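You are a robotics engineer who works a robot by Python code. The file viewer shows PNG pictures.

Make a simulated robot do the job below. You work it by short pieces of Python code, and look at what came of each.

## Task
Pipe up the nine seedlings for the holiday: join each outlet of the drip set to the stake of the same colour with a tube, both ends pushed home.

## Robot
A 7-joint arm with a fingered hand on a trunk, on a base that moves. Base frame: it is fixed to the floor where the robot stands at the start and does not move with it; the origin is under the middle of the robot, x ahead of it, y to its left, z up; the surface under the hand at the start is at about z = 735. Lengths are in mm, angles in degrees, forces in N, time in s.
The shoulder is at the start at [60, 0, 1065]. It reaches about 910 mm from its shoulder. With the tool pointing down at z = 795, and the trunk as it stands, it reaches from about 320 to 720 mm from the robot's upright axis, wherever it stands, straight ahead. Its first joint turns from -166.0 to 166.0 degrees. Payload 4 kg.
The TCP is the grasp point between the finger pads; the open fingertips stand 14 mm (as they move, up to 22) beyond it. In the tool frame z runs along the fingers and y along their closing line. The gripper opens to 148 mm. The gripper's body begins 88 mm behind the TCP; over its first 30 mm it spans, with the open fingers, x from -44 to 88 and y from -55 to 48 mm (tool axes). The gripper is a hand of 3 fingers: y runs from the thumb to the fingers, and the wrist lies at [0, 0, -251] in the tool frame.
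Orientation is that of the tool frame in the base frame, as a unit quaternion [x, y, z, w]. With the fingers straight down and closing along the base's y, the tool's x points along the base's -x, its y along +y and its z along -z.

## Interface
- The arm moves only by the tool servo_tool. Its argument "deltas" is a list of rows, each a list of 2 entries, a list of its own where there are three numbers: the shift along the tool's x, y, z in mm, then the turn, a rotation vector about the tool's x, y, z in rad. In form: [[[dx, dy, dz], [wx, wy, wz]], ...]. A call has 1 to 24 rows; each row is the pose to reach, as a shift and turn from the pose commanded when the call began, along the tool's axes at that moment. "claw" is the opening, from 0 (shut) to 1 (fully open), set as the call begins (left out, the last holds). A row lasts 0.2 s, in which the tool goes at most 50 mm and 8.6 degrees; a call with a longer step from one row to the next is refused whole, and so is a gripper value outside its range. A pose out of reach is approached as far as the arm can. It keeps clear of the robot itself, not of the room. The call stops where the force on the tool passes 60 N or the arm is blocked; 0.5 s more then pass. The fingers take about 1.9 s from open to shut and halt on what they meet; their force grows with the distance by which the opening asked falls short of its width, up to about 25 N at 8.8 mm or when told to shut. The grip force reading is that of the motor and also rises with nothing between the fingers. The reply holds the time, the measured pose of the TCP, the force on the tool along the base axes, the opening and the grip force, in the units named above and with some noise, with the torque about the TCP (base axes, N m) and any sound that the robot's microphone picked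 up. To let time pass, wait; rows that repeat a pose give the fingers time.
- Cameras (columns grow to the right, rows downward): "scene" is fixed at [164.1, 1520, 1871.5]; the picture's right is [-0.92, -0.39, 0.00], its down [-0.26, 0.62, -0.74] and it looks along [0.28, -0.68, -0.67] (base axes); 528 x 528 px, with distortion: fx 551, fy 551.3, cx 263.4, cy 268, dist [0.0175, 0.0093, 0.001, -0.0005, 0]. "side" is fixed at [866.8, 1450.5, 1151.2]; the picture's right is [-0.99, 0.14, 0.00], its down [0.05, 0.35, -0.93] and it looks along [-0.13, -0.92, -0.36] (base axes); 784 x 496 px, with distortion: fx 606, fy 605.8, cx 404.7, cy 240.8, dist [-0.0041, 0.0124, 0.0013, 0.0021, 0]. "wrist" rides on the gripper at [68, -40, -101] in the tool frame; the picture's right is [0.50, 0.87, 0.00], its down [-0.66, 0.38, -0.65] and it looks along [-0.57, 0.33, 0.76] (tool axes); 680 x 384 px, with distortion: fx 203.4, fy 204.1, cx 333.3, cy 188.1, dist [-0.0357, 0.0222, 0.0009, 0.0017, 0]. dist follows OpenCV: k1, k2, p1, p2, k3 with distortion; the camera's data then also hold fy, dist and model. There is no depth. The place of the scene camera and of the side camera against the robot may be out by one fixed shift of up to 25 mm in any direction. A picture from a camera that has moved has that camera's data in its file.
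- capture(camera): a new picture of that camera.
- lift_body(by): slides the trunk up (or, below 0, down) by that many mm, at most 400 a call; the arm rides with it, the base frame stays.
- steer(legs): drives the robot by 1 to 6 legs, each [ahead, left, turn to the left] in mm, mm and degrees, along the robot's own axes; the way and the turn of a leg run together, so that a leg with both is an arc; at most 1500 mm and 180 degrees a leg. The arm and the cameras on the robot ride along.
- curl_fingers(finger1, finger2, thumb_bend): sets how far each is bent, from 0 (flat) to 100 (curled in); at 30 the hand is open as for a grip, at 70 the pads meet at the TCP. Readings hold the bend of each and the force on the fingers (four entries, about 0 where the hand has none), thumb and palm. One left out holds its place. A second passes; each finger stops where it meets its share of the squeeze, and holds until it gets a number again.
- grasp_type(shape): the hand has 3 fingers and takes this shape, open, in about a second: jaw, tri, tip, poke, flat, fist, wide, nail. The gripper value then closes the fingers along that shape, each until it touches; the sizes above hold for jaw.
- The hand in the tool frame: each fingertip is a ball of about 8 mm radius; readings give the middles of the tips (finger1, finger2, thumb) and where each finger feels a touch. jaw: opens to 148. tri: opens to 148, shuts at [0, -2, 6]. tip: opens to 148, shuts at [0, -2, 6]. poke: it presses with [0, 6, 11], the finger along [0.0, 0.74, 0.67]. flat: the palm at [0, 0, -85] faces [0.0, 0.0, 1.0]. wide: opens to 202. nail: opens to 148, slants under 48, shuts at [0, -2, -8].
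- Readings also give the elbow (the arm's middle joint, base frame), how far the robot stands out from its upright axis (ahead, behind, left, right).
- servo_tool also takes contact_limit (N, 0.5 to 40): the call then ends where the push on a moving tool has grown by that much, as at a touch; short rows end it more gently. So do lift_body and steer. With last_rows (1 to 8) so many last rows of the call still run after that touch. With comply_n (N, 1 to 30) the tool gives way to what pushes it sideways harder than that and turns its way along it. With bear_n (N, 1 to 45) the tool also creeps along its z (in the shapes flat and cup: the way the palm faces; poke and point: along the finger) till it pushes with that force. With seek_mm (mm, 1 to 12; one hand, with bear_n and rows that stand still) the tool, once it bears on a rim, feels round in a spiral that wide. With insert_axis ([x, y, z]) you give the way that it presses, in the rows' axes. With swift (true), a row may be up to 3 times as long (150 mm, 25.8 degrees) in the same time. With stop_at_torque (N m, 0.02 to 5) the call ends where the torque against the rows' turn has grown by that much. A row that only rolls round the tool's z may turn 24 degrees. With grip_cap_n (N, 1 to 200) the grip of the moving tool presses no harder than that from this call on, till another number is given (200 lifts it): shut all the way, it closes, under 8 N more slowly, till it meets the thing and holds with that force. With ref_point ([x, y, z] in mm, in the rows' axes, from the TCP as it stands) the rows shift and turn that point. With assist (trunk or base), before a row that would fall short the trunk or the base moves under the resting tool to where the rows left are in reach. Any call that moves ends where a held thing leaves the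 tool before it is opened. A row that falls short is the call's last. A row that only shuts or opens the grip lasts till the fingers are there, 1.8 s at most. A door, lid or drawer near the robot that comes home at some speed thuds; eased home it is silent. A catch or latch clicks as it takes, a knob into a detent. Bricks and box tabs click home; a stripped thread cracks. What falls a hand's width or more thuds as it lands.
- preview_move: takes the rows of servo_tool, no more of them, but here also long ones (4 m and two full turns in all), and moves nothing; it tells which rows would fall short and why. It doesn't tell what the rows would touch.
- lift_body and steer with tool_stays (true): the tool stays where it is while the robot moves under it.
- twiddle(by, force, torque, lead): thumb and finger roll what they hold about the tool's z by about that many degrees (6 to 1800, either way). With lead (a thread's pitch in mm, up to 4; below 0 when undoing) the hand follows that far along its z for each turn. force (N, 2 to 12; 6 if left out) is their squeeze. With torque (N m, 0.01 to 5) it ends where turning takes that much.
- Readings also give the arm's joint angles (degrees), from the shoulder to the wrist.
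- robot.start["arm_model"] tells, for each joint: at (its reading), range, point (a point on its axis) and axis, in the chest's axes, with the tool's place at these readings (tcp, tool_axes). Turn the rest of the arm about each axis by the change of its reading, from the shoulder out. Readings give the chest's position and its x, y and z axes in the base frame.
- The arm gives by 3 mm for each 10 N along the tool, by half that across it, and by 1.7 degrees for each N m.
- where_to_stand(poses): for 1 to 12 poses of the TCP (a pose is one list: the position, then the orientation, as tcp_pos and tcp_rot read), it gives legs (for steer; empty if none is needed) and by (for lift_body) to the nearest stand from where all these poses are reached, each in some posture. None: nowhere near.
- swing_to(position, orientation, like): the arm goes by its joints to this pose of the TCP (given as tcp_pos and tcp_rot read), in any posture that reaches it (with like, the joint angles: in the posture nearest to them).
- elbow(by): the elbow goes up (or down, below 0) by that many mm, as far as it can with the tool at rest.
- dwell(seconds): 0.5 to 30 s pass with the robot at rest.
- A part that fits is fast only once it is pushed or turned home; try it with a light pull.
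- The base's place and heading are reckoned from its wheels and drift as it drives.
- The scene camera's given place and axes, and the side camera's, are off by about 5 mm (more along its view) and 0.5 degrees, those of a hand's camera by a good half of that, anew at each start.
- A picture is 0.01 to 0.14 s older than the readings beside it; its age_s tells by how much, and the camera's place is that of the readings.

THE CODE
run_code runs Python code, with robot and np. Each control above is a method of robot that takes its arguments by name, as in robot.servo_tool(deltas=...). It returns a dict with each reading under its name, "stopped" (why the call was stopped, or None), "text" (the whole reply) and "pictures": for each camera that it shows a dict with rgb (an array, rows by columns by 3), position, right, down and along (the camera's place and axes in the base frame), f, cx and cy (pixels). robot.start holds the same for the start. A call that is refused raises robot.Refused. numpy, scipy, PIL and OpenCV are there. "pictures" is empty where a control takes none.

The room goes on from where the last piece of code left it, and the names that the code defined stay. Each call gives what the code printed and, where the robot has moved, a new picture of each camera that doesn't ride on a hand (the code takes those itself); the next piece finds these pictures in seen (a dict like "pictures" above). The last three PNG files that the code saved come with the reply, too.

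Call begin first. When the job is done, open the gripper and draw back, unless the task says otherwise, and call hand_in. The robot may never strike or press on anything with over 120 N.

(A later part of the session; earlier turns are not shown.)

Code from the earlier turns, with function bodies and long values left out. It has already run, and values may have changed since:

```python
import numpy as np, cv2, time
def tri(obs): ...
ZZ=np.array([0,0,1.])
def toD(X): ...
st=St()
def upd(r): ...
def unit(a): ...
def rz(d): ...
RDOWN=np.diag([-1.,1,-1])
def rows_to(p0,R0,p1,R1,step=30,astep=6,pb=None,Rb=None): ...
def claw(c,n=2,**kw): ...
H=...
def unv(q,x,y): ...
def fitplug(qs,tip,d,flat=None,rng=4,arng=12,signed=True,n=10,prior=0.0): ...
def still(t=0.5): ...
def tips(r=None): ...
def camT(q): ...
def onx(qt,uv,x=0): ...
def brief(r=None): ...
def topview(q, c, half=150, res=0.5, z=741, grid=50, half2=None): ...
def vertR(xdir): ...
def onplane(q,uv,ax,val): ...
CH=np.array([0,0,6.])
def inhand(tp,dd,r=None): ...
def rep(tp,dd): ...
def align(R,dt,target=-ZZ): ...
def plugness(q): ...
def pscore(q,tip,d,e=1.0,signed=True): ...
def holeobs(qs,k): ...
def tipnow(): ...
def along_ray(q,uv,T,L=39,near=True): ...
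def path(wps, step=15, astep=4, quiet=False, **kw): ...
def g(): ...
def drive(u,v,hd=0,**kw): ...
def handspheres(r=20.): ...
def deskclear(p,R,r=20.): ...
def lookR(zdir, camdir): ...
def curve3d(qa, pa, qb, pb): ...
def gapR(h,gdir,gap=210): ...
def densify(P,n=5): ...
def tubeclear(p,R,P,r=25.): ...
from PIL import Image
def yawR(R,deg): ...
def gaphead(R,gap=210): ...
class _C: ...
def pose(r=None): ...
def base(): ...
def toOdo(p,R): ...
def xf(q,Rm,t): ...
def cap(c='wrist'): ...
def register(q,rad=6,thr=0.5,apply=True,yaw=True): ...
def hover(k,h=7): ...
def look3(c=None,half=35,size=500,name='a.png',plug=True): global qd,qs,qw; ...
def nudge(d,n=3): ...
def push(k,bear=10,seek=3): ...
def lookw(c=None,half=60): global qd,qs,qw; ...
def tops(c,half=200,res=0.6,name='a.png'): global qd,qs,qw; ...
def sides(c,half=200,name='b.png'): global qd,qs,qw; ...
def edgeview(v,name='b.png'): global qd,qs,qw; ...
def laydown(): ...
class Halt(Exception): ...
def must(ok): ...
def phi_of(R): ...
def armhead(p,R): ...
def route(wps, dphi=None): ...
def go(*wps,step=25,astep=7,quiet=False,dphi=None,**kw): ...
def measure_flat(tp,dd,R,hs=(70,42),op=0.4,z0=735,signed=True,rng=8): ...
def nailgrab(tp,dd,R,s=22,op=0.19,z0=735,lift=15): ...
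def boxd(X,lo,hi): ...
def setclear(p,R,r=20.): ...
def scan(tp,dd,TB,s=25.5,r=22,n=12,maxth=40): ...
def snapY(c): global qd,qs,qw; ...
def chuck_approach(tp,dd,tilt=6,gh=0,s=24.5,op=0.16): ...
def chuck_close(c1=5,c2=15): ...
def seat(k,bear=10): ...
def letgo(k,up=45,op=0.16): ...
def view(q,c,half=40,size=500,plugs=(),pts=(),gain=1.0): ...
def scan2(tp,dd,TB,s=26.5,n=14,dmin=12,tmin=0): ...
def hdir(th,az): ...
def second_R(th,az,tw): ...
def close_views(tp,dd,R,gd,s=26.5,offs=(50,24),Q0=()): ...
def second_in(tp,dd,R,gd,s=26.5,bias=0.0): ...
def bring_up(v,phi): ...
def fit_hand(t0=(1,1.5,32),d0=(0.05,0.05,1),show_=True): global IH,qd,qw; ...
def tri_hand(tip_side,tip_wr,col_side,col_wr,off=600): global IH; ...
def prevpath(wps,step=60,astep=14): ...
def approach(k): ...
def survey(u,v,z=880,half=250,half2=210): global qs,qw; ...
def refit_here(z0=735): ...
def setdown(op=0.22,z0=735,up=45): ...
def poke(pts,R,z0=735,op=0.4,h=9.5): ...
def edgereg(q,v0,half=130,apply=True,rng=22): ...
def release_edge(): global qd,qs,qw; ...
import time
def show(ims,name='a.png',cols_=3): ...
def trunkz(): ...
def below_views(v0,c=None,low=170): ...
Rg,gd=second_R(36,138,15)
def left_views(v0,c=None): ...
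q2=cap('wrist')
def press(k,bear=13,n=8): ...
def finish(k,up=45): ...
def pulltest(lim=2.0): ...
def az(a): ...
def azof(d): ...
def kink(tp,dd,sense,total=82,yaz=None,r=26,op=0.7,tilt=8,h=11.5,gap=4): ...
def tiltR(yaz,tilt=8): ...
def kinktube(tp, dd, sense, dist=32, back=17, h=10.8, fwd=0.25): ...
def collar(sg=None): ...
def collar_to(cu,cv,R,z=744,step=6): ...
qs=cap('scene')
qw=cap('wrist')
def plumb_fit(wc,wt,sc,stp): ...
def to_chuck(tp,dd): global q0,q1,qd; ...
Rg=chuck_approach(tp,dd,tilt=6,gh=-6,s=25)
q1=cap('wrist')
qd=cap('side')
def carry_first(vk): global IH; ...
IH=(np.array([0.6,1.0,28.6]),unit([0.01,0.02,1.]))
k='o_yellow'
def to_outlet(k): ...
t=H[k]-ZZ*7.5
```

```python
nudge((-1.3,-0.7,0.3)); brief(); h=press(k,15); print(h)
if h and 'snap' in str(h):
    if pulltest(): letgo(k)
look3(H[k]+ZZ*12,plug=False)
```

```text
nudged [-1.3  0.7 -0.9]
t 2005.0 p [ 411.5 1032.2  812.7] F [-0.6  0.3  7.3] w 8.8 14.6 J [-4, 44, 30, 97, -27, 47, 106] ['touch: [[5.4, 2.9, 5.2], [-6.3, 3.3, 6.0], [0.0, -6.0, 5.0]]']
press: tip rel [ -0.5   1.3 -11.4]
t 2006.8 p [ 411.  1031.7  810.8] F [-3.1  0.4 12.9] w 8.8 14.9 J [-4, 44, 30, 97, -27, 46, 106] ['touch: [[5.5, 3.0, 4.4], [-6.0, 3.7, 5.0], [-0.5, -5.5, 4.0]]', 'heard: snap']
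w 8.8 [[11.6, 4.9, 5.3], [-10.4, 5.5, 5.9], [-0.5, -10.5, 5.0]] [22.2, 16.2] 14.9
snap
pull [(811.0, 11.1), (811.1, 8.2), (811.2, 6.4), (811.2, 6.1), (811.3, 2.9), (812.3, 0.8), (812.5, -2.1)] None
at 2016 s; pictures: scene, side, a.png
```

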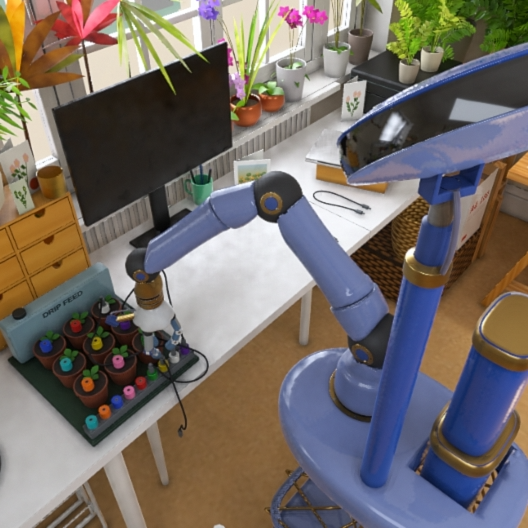

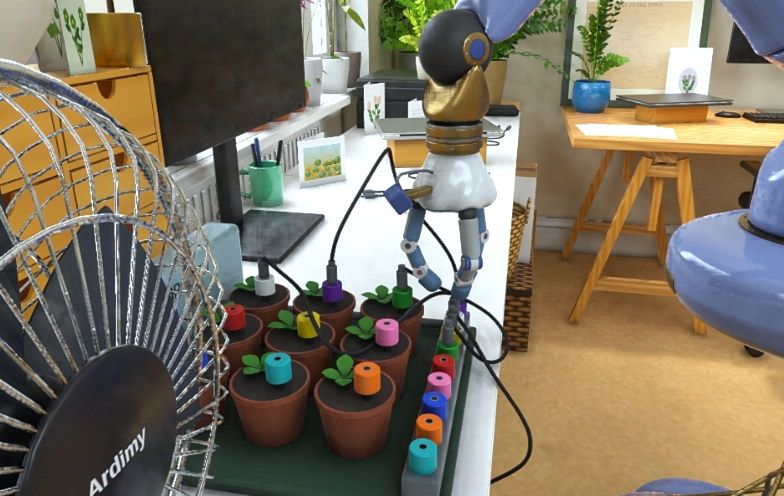

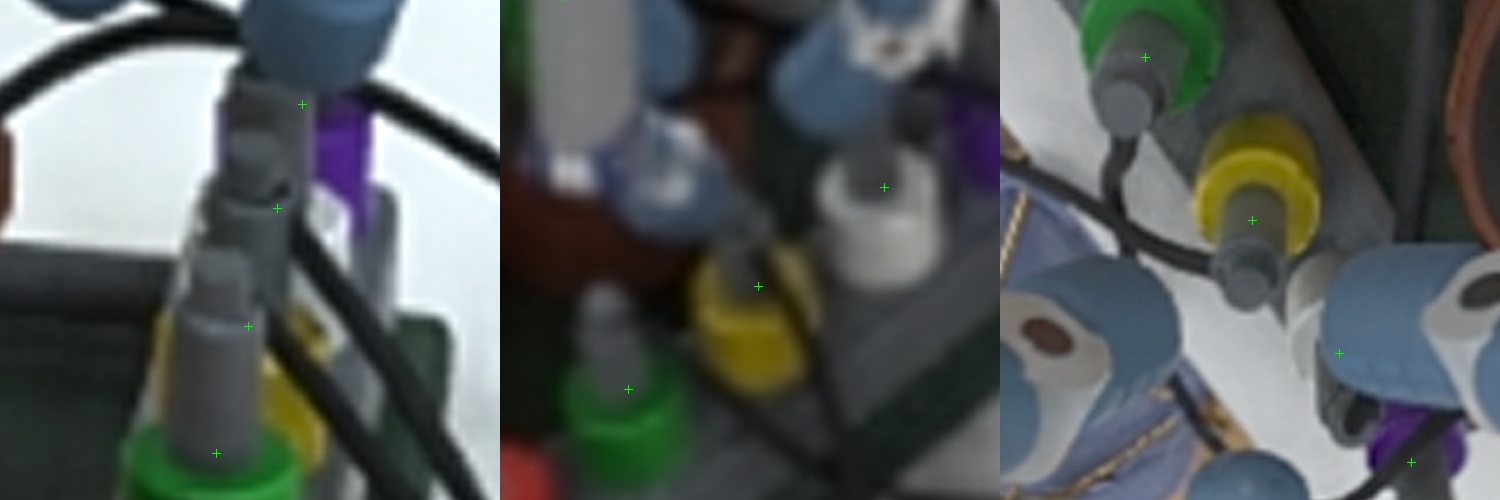

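```python
p,R=pose(); go((p+ZZ*70,R),quiet=True)
claw(0.7,n=1); Rp=tiltR(45); print(phi_of(Rp))
Rl=RDOWN@rz(120)
go(((545,1105,945),Rl),step=20); still()
qw=register(cap('wrist')); qs=cap('scene'); qd=cap('side')
show([topview(qw,(545,1115),half=110,res=0.35,z=840),view(qd,(545,1115,830),100,630)],'a.png')
```

```text
45.0
t 2020.3 p [ 545.4 1104.4  945.3] F [-0.5 -0.4 -0.6] w 101.0 0.0 J [-19, 65, 34, 27, -31, 92, 64] []
reg [('o_red', [1.2, -2.0]), ('o_pink', [1.2, -1.8]), ('o_blue', [1.2, -1.8]), ('s_pink', [1.0, -2.0]), ('s_red', [0.5, -3.2])]
shift [ 1.  -2.2] yaw -0.15 n 5
at 2021 s; pictures: scene, side, a.png
```

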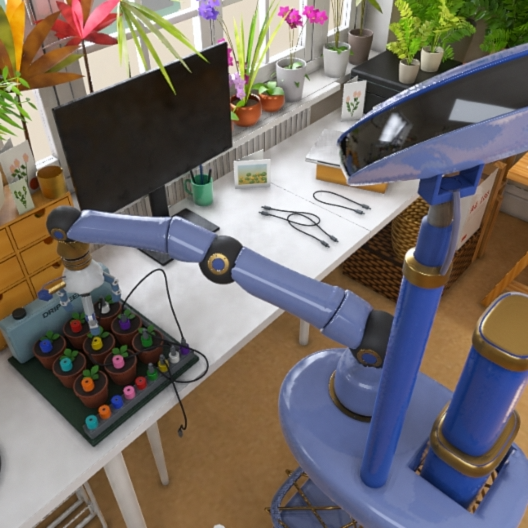

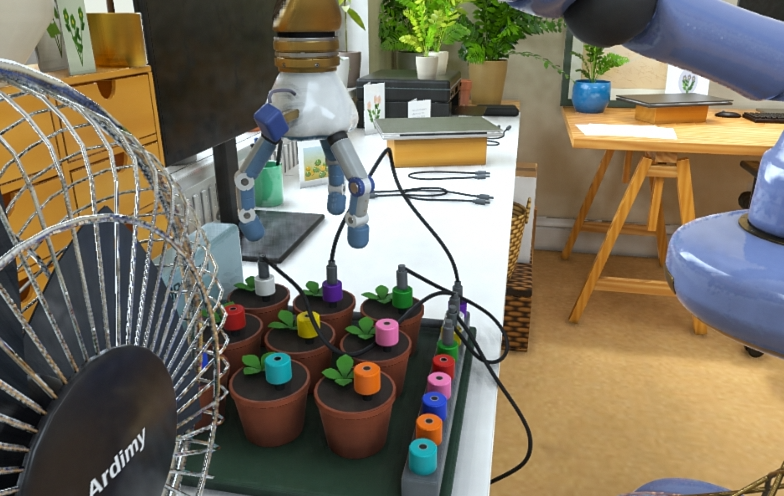

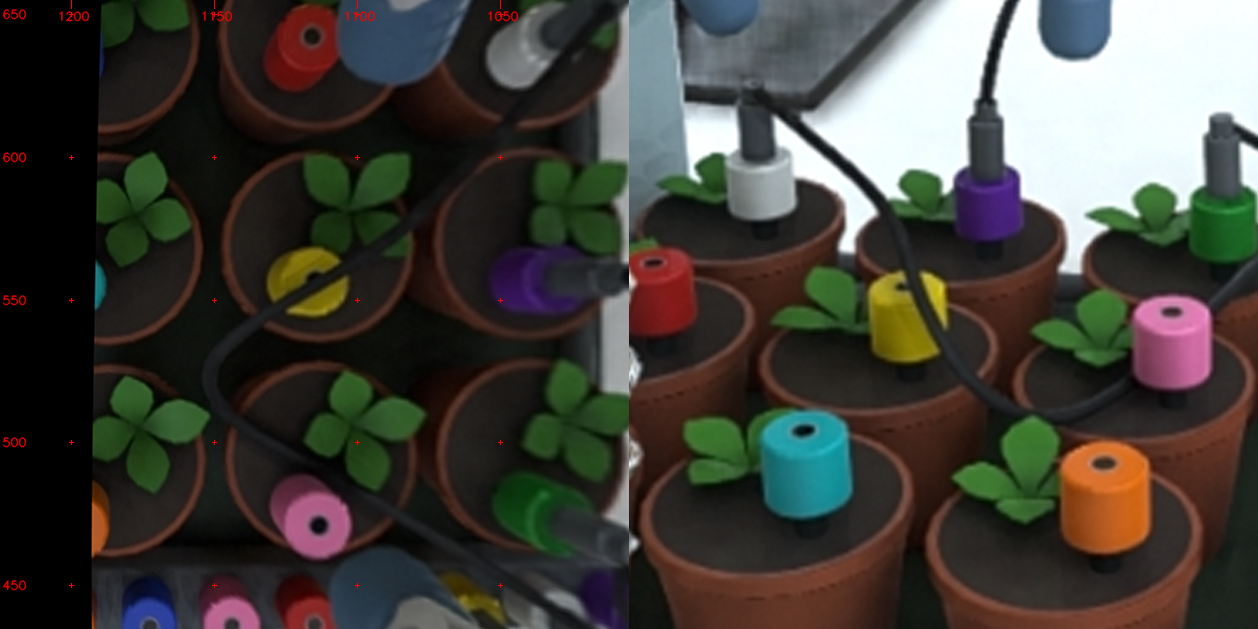

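```python
def findplumb(Q,c0,rng=(24,24,30),step=3):
    best=[]
    for x in np.arange(-rng[0],rng[0]+1,step):
        for y in np.arange(-rng[1],rng[1]+1,step):
            for z in np.arange(-rng[2],rng[2]+1,step):
                t=c0+np.array([x,y,z]); best.append((np.mean([pscore(q,t,-ZZ,2.0,False) for q in Q]),tuple(t)))
    best.sort(reverse=True); return [(round(float(s),2),np.round(t)) for s,t in best[:4]]
def left_views(v0,c=None,low=170):
    global q1,q2
    c=np.array([403,v0,487.]) if c is None else np.array(c,float)
    claw(0.32,n=1); Rv_=RDOWN@rz(27)
    go(((268,v0+95,850+low),Rv_),quiet=True)
    if low: upd(robot.lift_body(by=-low))
    go(((268,v0+95,660),Rv_),(c+np.array([-85,45,0]),Rg),step=20,astep=5); still(0.7)
    q1=cap('wrist')
    go((c-gd*70,Rg),step=15,quiet=True); still(0.6)
    q2=cap('wrist')
    show([view(q,c,70,500,gain=1.4) for q in (q1,q2)],'a.png')
Rg,gd=second_R(36,138,15)
p,R=pose(); go(((400,1120,1030),RDOWN@rz(80)),quiet=True)
v0=H['o_yellow'][1]; left_views(v0)
t0=time.time(); print(findplumb([q1,q2],np.array([403,v0,462.]),step=4),time.time()-t0)
```

```text
t 2033.0 p [ 317.3 1072.7  487.3] F [-0.5  0.6 -0.1] w 46.4 0.0 J [-40, 65, 20, 103, -79, 55, 59] []
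[(3.48, array([ 407., 1022.,  464.])), (3.2, array([ 415., 1018.,  460.])), (3.12, array([ 423., 1014.,  460.])), (3.11, array([ 415., 1018.,  464.]))] 4.725874423980713
at 2036 s; pictures: scene, side, a.png
```

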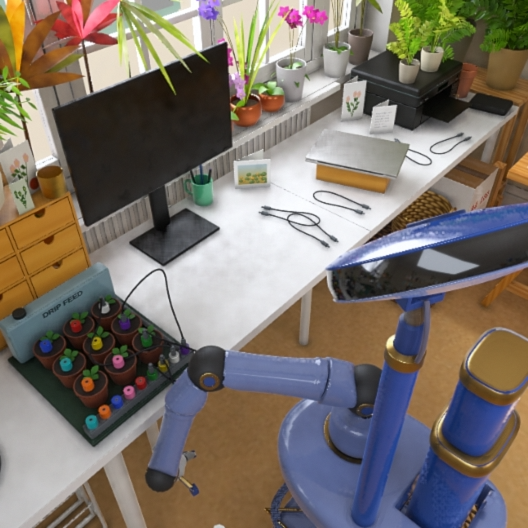

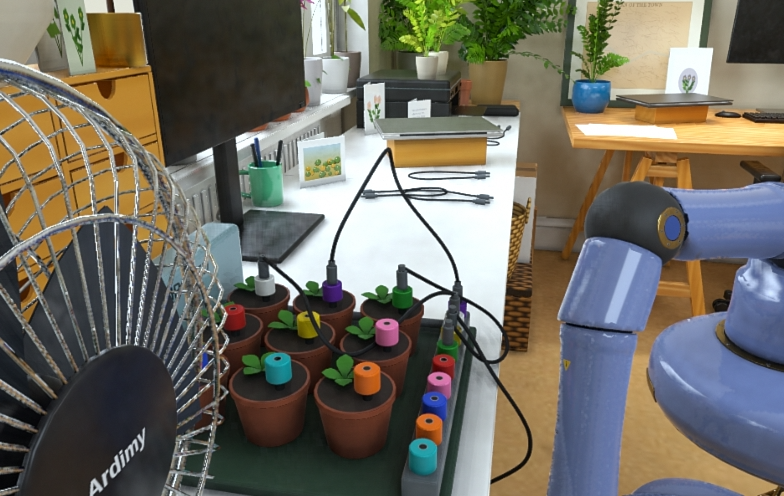

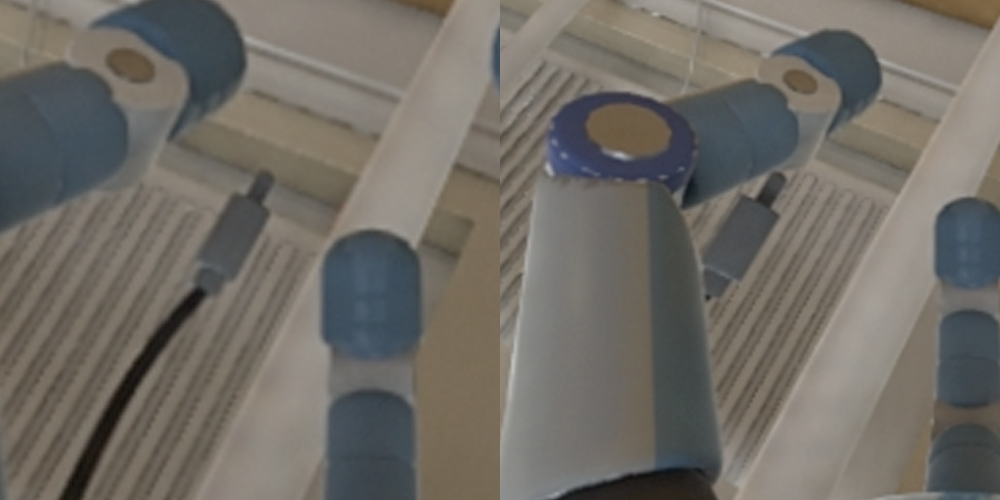

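```python
Xt,e=tri([(q1,unv(q1,264,176)),(q2,unv(q2,278,177))]); Xc,e2=tri([(q1,unv(q1,205,287)),(q2,unv(q2,210,290))]); print(Xt,Xc,e,e2)
tp,dd,s_=fitplug([q1,q2],(407,1022,464),-ZZ,signed=False,rng=4,arng=3,prior=0.03); print(tp,dd,s_)
print(deskclear(tp-dd*26.5-Rg@CH,Rg,28)[0])
tp,dd,Q=close_views(tp,dd,Rg,gd,Q0=[q1,q2])
```

```text
[ 411.4 1020.   462.6] [ 408.9 1021.8  501. ] [array([0.1, 0.4]), array([-0.1, -0.6])] [array([0.3, 0.6]), array([-0.4, -0.8])]
[ 410.7 1021.1  462.8] [-0.  0. -1.] 2.880946798443968
19.300221224645696
[ 410.7 1021.   462.4] [-0.02, 0.02, -1.0] 2.51 shift [ 0.1 -0.1 -0.3]
[ 408.  1023.1  462.5] [-0.05, 0.05, -1.0] 1.77 shift [-2.7  2.1  0. ]
at 2039 s; pictures: scene, side, a.png
```

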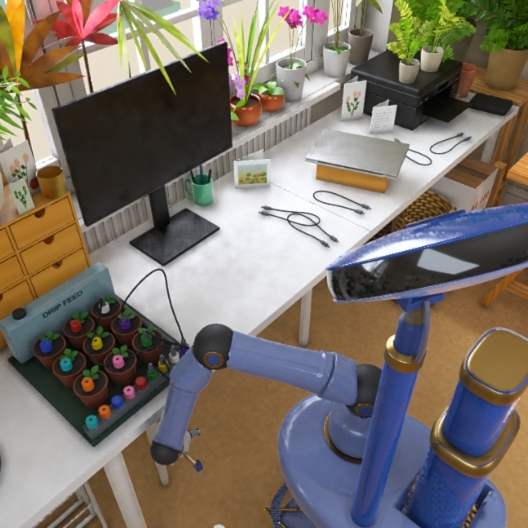

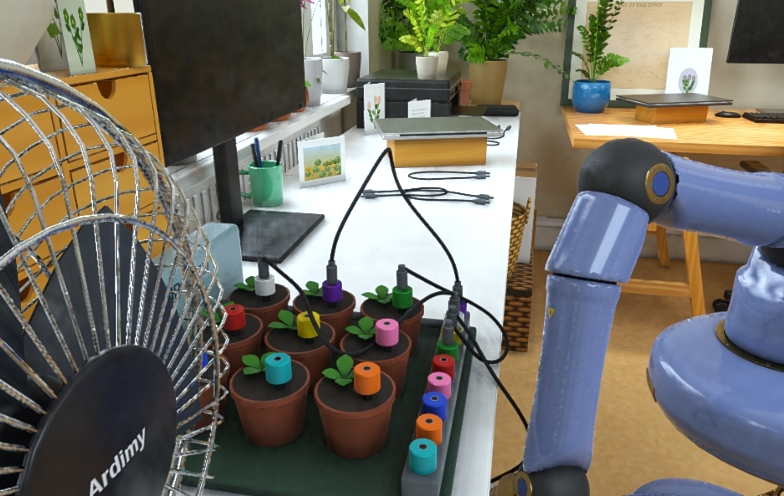

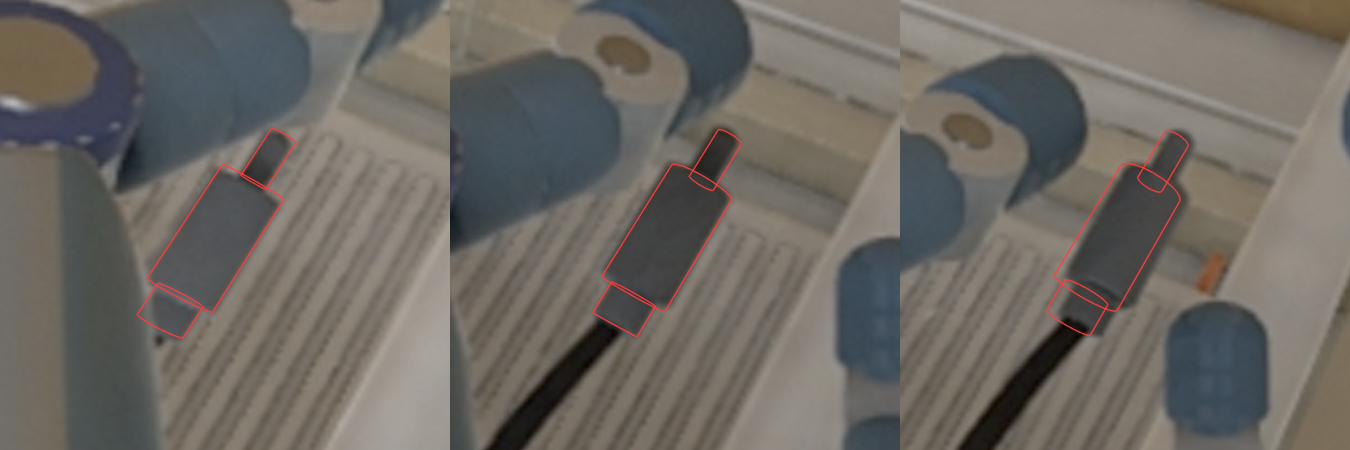

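```python
tp=np.array([409.,1022.6,463.]); dd=-ZZ*1.0; second_in(tp,dd,Rg,gd)
```

```text
err [ 0.1  0.5 -0. ]
tip in tool [15.1  4.6 27.3] dir [0.57, 0.16, 0.81] theta 36 axis at z=6: [0.2 0.5 6. ] s=26.3
at 2044 s; pictures: scene, side, a.png
```

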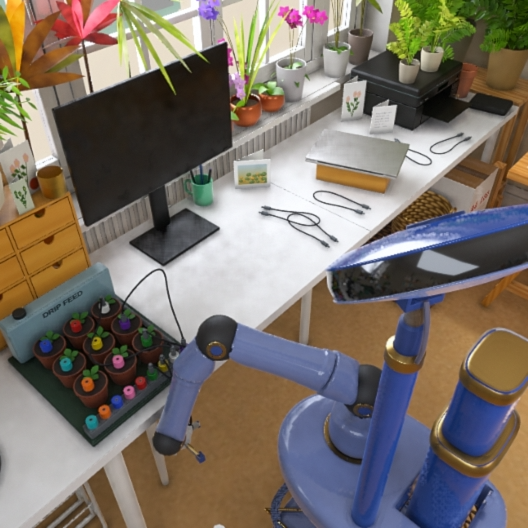

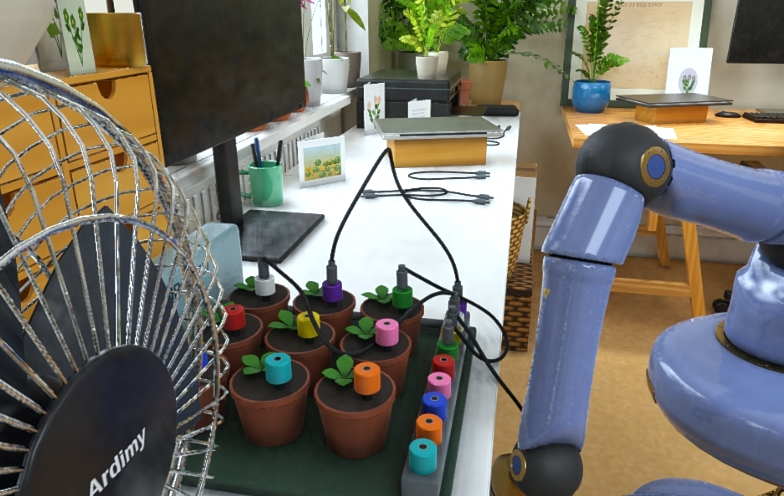

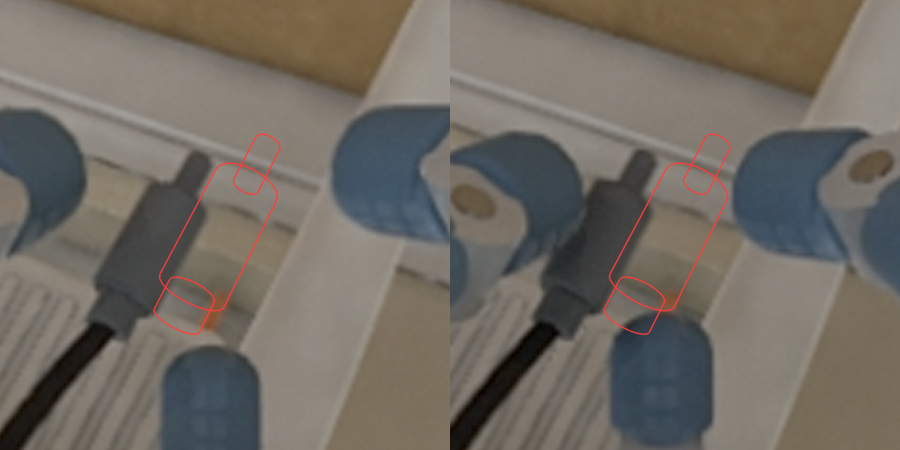

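```python
qa=cap('wrist'); Image.fromarray(qa['rgb']).resize((1360,768)).save('b.png')
p,R=pose(); camr=np.array(qa['right'])
t1,d1,s_=fitplug([qa],tp-camr*10,dd,signed=False,rng=3,arng=4,prior=0.1); print(t1,d1,s_); rep(t1,d1)
show([view(qa,t1-d1*19,40,450,plugs=[(t1,d1)],gain=1.5),view(cap('side'),(330,1030,690),120,450)],'a.png')
```

```text
[ 411.  1010.9  468.6] [ 0. -0. -1.] 1.4956500801089627
tip in tool [ 6.6 -5.4 28.2] dir [0.55, 0.17, 0.82] theta 35 axis at z=6: [-8.2 -9.9  6. ] s=27.1
at 2044 s; pictures: b.png, a.png
```

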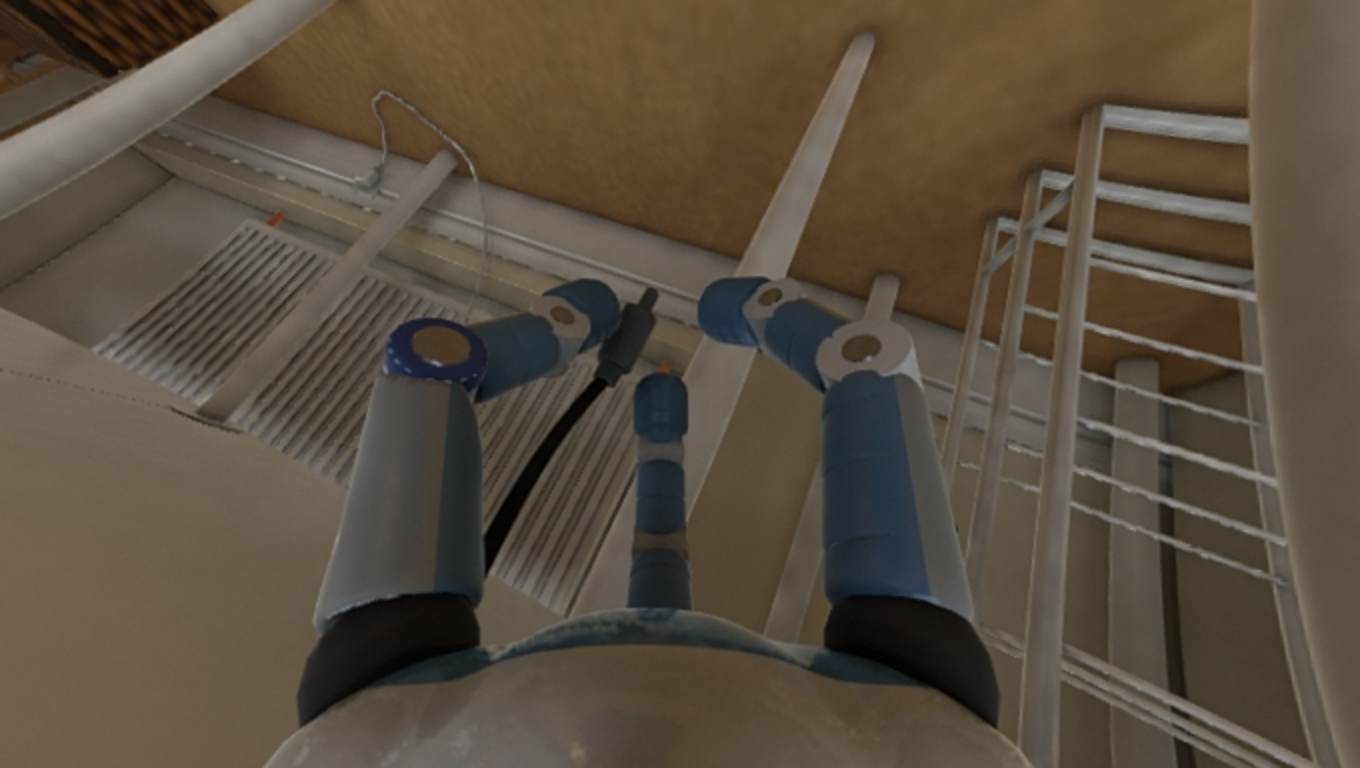

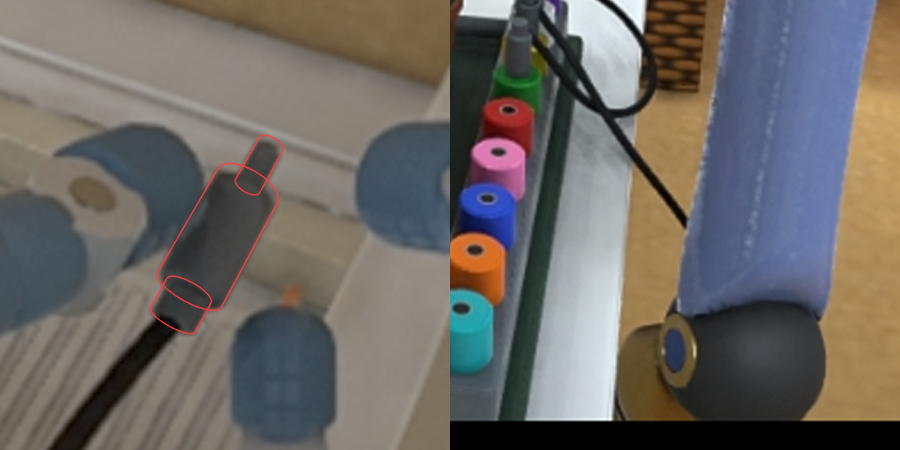

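```python
Rg,gd=second_R(38,130,15); c=tp-dd*26.5; print(deskclear(c-Rg@CH,Rg,28)[0])
claw(0.32,n=1); go((c-gd*14-Rg@CH,Rg),step=5,astep=2,quiet=True); still(1.0); qa=cap('wrist')
t1,d1,s_=fitplug([qa],tp,dd,signed=False,rng=3,arng=4,prior=0.15); print(t1,d1,s_)
im0=view(qa,tp-dd*19,40,450,plugs=[(tp,dd)],gain=1.5); Image.fromarray(im0).save('b.png')
if np.linalg.norm(t1-tp)<4: second_in(tp,dd,Rg,gd)
```

```text
15.309723850004843
[ 407.8 1020.3  460.8] [-0.  0. -1.] 1.9773863195002073
err [0.4 0.5 0.9]
tip in tool [14.9  4.6 26.2] dir [0.59, 0.16, 0.79] theta 38 axis at z=6: [-0.2  0.5  6. ] s=25.6
at 2052 s; pictures: scene, side, b.png, a.png
```

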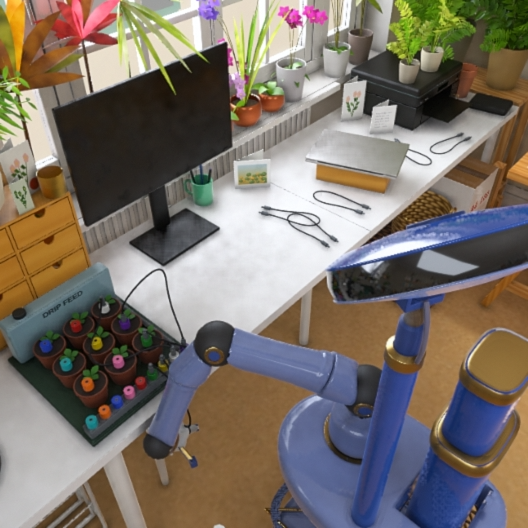

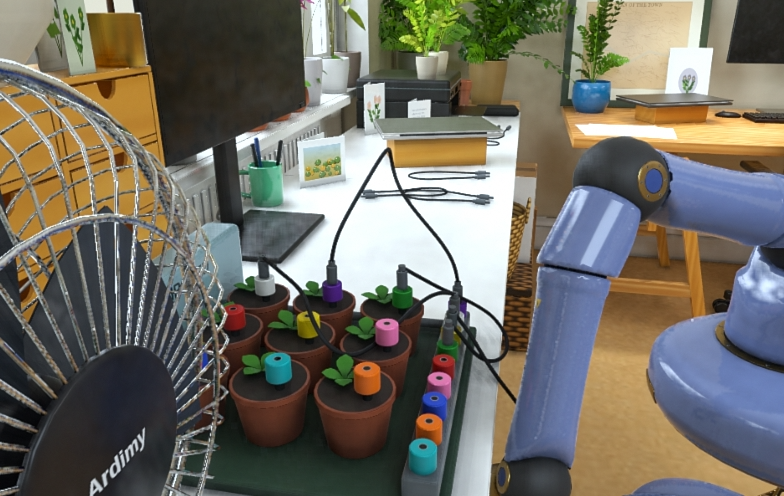

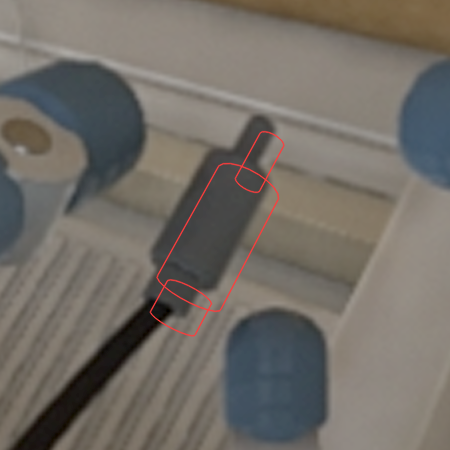

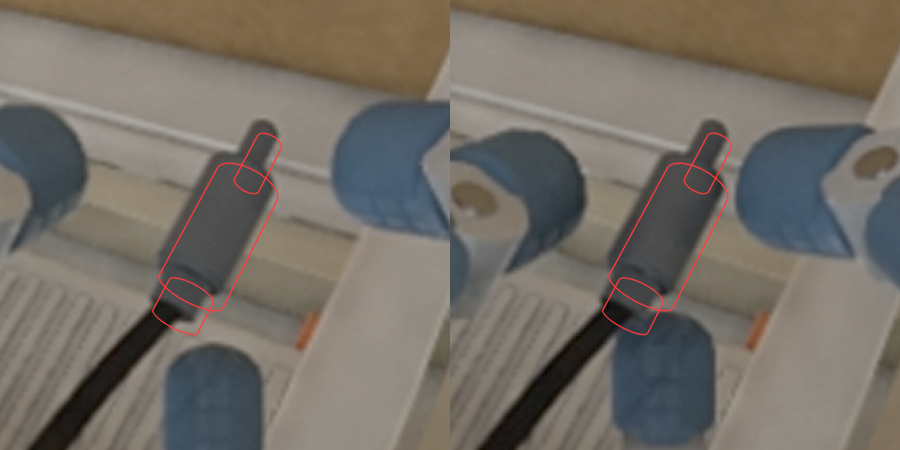

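```python
def take_second(v0):
    chuck_close(3,10); q=cap('wrist'); p,R=pose()
    Image.fromarray(view(q,p+R@np.array([0,0,10.]),35,500,gain=1.6)).save('b.png')
    if st.r['gripper_width']>6:
        bring_up(v0+35,27); fit_hand()
nudge((-0.5,-0.8,-1.0)); take_second(v0)
```

```text
nudged [-0.2 -0.4 -0.2]
w 9.6 [[13.5, 7.1, 5.4], [-9.4, 6.0, 6.2], [-0.5, -13.1, 5.8]] [2.7, 2.6] 2.7
w 9.7 [[12.4, 7.1, 5.5], [-9.1, 4.8, 4.7], [-0.6, -12.6, 5.2]] [8.7, 8.5] 9.6
[[6.4, 2.7, 6.2], [-4.4, 2.5, 3.5], [1.2, -7.3, 4.5]]
t 2064.1 p [ 290.3 1066.   901.6] F [-0.6  0.4 -0.7] w 9.6 10.2 J [21, 20, 74, 97, -19, 78, -6] ['touch: [[7.8, 3.5, 5.9], [-4.4, 1.8, 4.2], [1.0, -6.1, 4.7]]']
w 9.6 [[12.2, 6.8, 6.1], [-8.3, 4.4, 5.6], [-0.6, -12.6, 5.2]] [9.1, 8.4] 8.7
at 2065 s; pictures: scene, side, b.png, a.png
```

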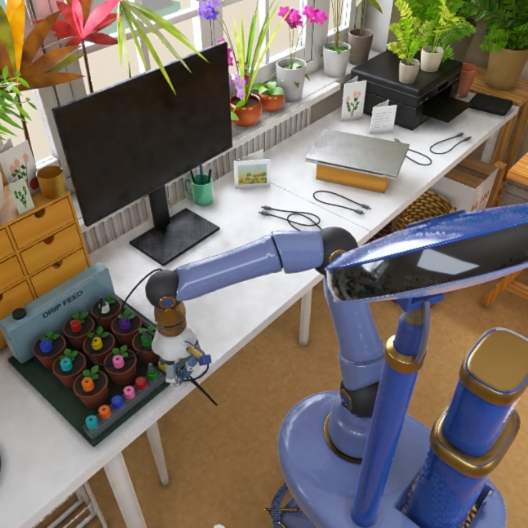

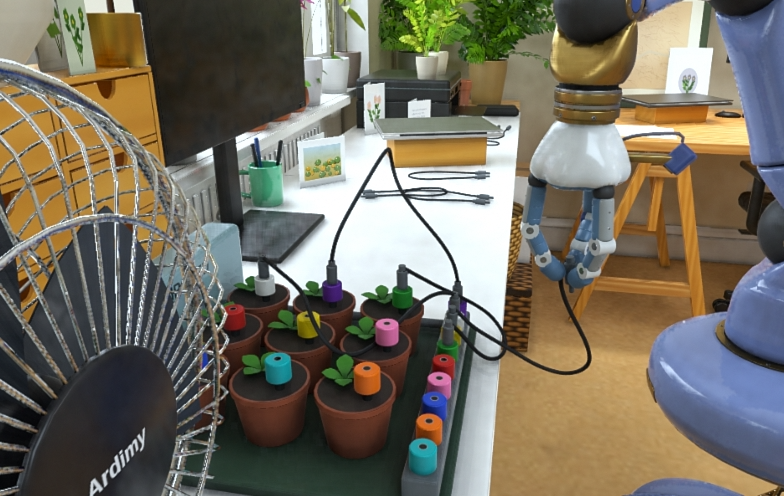

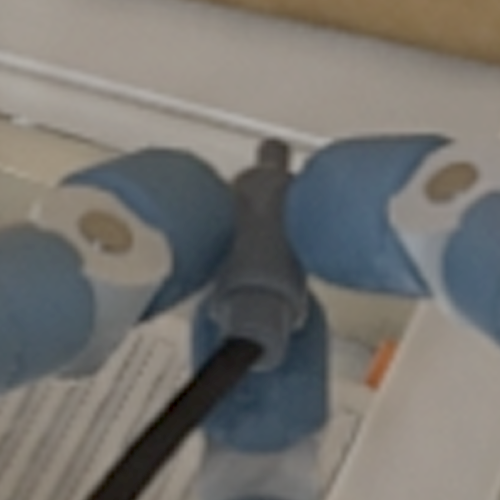

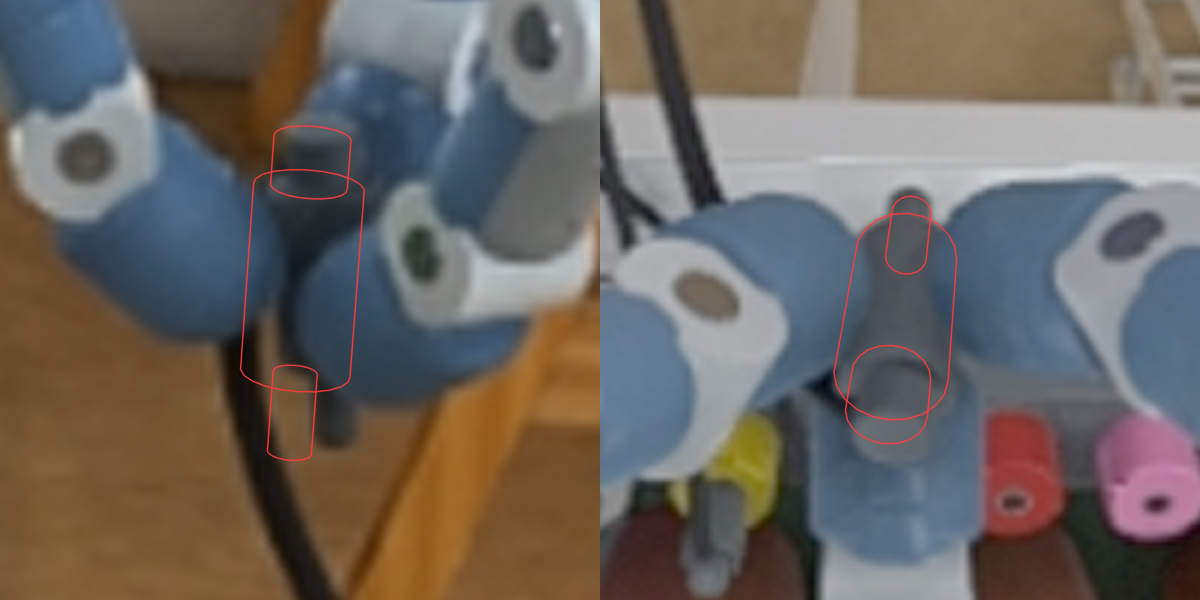

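```python
def fix_center(f=0.7):
    # slide the estimate along the wrist camera's ray so that the axis passes between the fingertips
    global IH
    T=np.array(st.r['fingertips'],float)[:,:2]
    A=2*(T[1:]-T[0]); b=(T[1:]**2).sum(1)-(T[0]**2).sum(); cc=np.linalg.solve(A,b)
    t,d=IH; ax=(t+d*(5.5-t[2])/d[2])[:2]; rayv=unit(np.array([0,0,12.])-np.array([68,-40,-101.]))
    e=rayv-d*rayv[2]/d[2]; lam=((cc-ax)@e[:2])/(e[:2]@e[:2])
    IH=(t+rayv*lam*f,d); print('centre',cc,'axis',ax,'lam %.1f'%lam,'IH',IH[0],d.round(2).tolist())
t,d=tri_hand((335,437),(910,202),(322,127),(888,437)); fix_center()
def to_stake(k,phi,b=(20,830),via=None):
    upd(robot.lift_body(by=1040-trunkz()))
    R9=align(RDOWN@rz(phi),IH[1]); vo=H['o'+k[1:]][1]
    go(((330,vo,1110),RDOWN@rz(phi)),((450,(vo+H[k][1])/2-15,1090),R9),step=15,quiet=True); g()
    if b is not None: drive(*b,tool_stays=True)
    go((H[k]+np.array([-20,-20,150])-R9@IH[0],R9),(H[k]+ZZ*70-R9@IH[0],R9),step=12); still()
    q=register(cap('wrist'),rad=9); look3(H[k]+ZZ*30,half=70); g()
k='s_yellow'; to_stake(k,50)
```

```text
[array([-0.7, -0.5]), array([ 0.4, -1.1])] [array([-0.7, -0.8]), array([ 0.6, -1.7])] len 38.7
tip in tool [ 4.8 -0.4 29. ] dir [0.14, -0.01, 0.99] theta 8 axis at z=6: [ 1.6 -0.2  6. ] s=23.2
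centre [ 2.7 -0.9] axis [ 1.5 -0.2] lam -2.0 IH [ 5.5 -0.9 27.8] [0.14, -0.01, 0.99]
w 9.6 [[11.7, 6.5, 5.8], [-8.3, 4.4, 5.6], [-0.6, -12.6, 5.2]] [8.9, 8.5] 8.7
base [ 17.  833.3   1. ] t 2073.4 p [ 450.2 1059.2 1092.3] F [ 0.8 -0.1  0.4] w 9.6 10.3 J [15, 20, 64, 90, -26, 83, 12] ['touch: [[6.8, 4.1, 6.2], [-4.6, 3.2, 4.6], [1.2, -5.5, 5.6]]']
t 2077.8 p [ 557.4 1111.5  933.1] F [-0.7 -0.5 -0.1] w 9.6 10.2 J [-4, 47, 50, 77, -44, 74, 19] ['touch: [[6.7, 4.6, 5.9], [-3.9, 3.1, 4.5], [0.8, -5.9, 4.4]]']
reg [('s_cyan', [0.0, -1.0]), ('s_blue', [0.0, -0.2])]
shift [ 0.  -0.8] yaw 0.03 n 2
w 9.6 [[11.7, 6.5, 5.8], [-8.3, 4.4, 5.6], [-0.6, -12.6, 5.2]] [8.8, 8.4] 8.4
at 2079 s; pictures: scene, side, a.png
```

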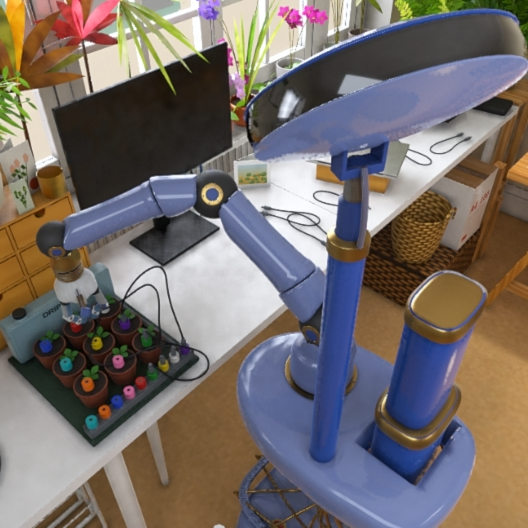

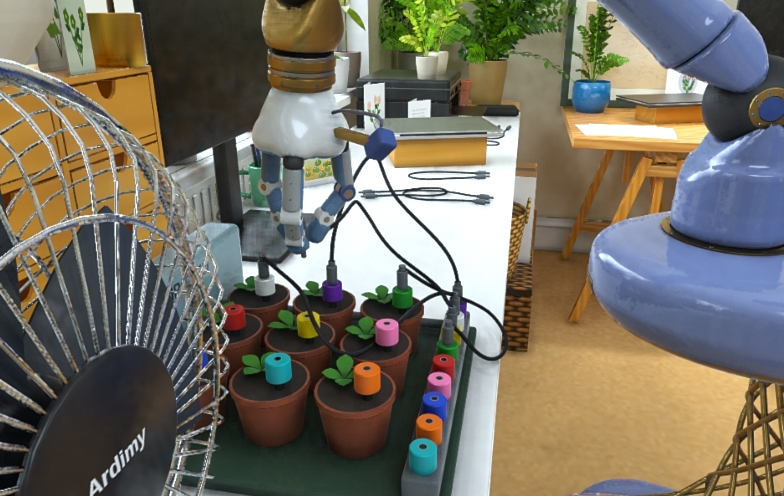

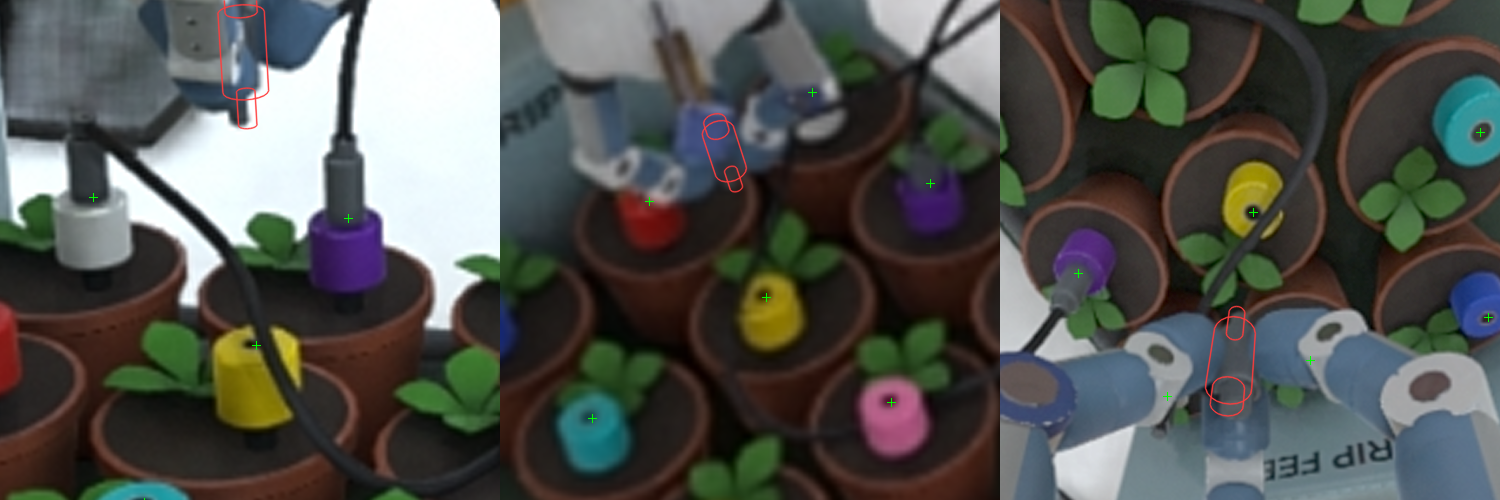

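```python
P3=curve3d(qw,[unv(qw,*x) for x in [(205,305),(230,268),(255,233),(275,205),(295,172),(313,125),(315,75)]],qd,[unv(qd,*x) for x in [(150,175),(200,220),(225,250),(245,290),(258,330),(272,368),(290,405),(320,450),(360,480),(410,490)]])
print(P3.round(0)); print(H[k])
```

```text
[[ 581. 1084.  857.]
 [ 568. 1101.  856.]
 [ 559. 1115.  853.]
 [ 552. 1125.  850.]
 [ 545. 1135.  844.]
 [ 535. 1145.  835.]
 [ 523. 1149.  825.]]
[ 557.1 1114.   837.6]
at 2079 s; pictures: none, as the robot has not moved
```

```python
k2='s_pink'; p,R=pose()
go((H[k2]+ZZ*55-R@IH[0],R),step=12,quiet=True); approach(k2)
```

```text
reg [('o_red', [-0.2, 3.8]), ('o_pink', [0.2, 3.5]), ('s_pink', [0.0, 3.2]), ('s_yellow', [0.0, 3.0]), ('s_orange', [0.5, 3.0])]
shift [0.1 3.3] yaw -0.11 n 5
hover err [ 1.6 -1.2 -0.6]
w 9.6 [[11.7, 6.5, 5.8], [-7.5, 5.2, 4.7], [-0.6, -12.6, 5.2]] [9.0, 8.3] 8.7
at 2087 s; pictures: scene, side, a.png
```

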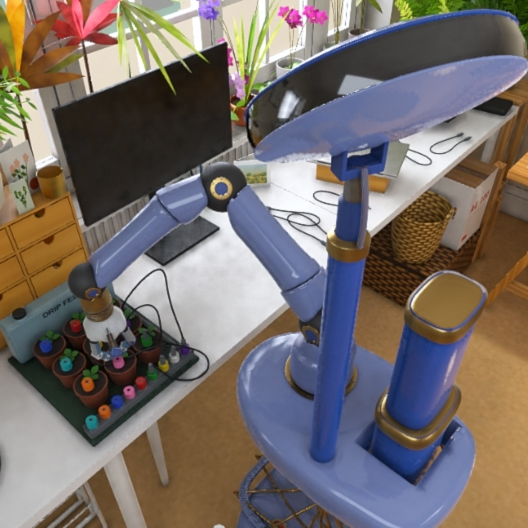

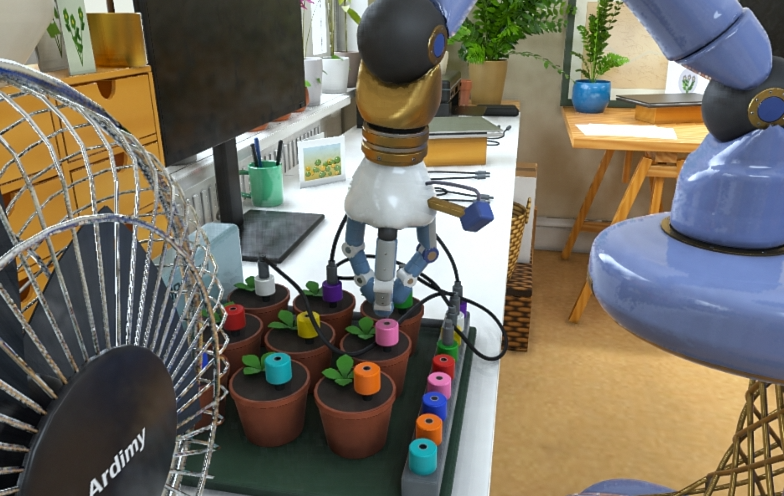

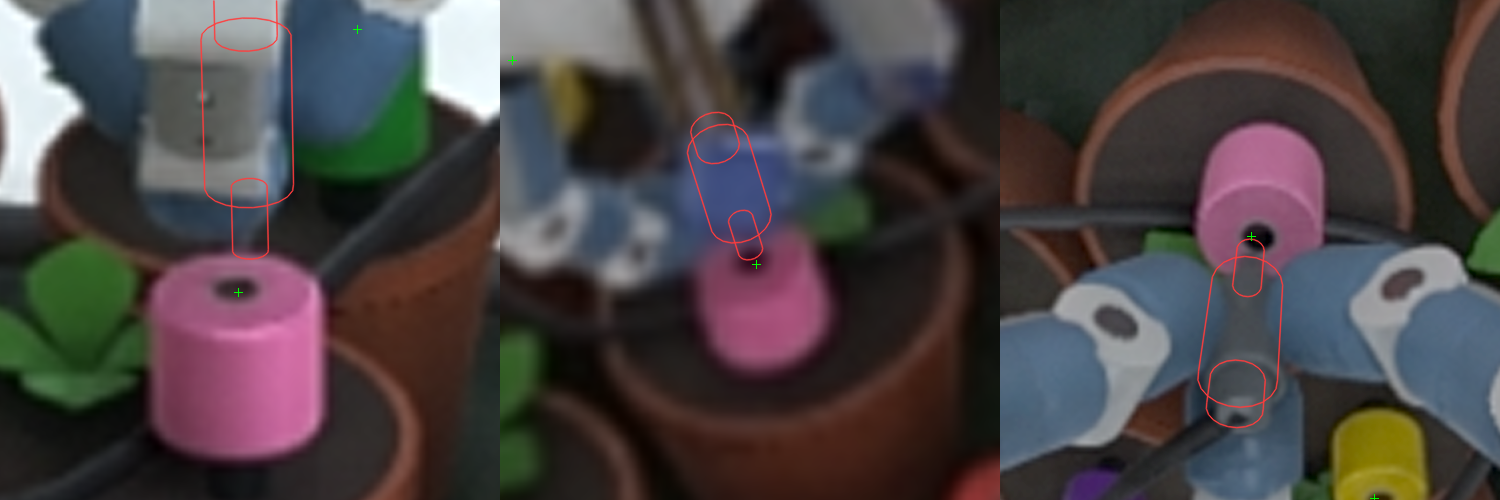

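```python
nudge((1.6,-0.4,0)); print(tipnow()-H[k2])
p0,R0=pose(); h=tipnow()[2]-H[k2][2]
r=upd(robot.servo_tool(deltas=rows_to(p0,R0,p0-ZZ*(h+6),R0,step=1)[:24],contact_limit=2.5))
print(tipnow()-H[k2],r['stopped'],toD(r['contact_force'])); look3(H[k2]+ZZ*12)
```

```text
nudged [ 2.  -2.3 -0.8]
[-0.  -1.1  6.6]
[1.8 0.2 0. ] stopped in row 9: the force on the tool changed by as much as was asked; the commanded pose now lies on the row's line, as far along as the tool got [-0.1  0.5  1.3]
at 2091 s; pictures: scene, side, a.png
```

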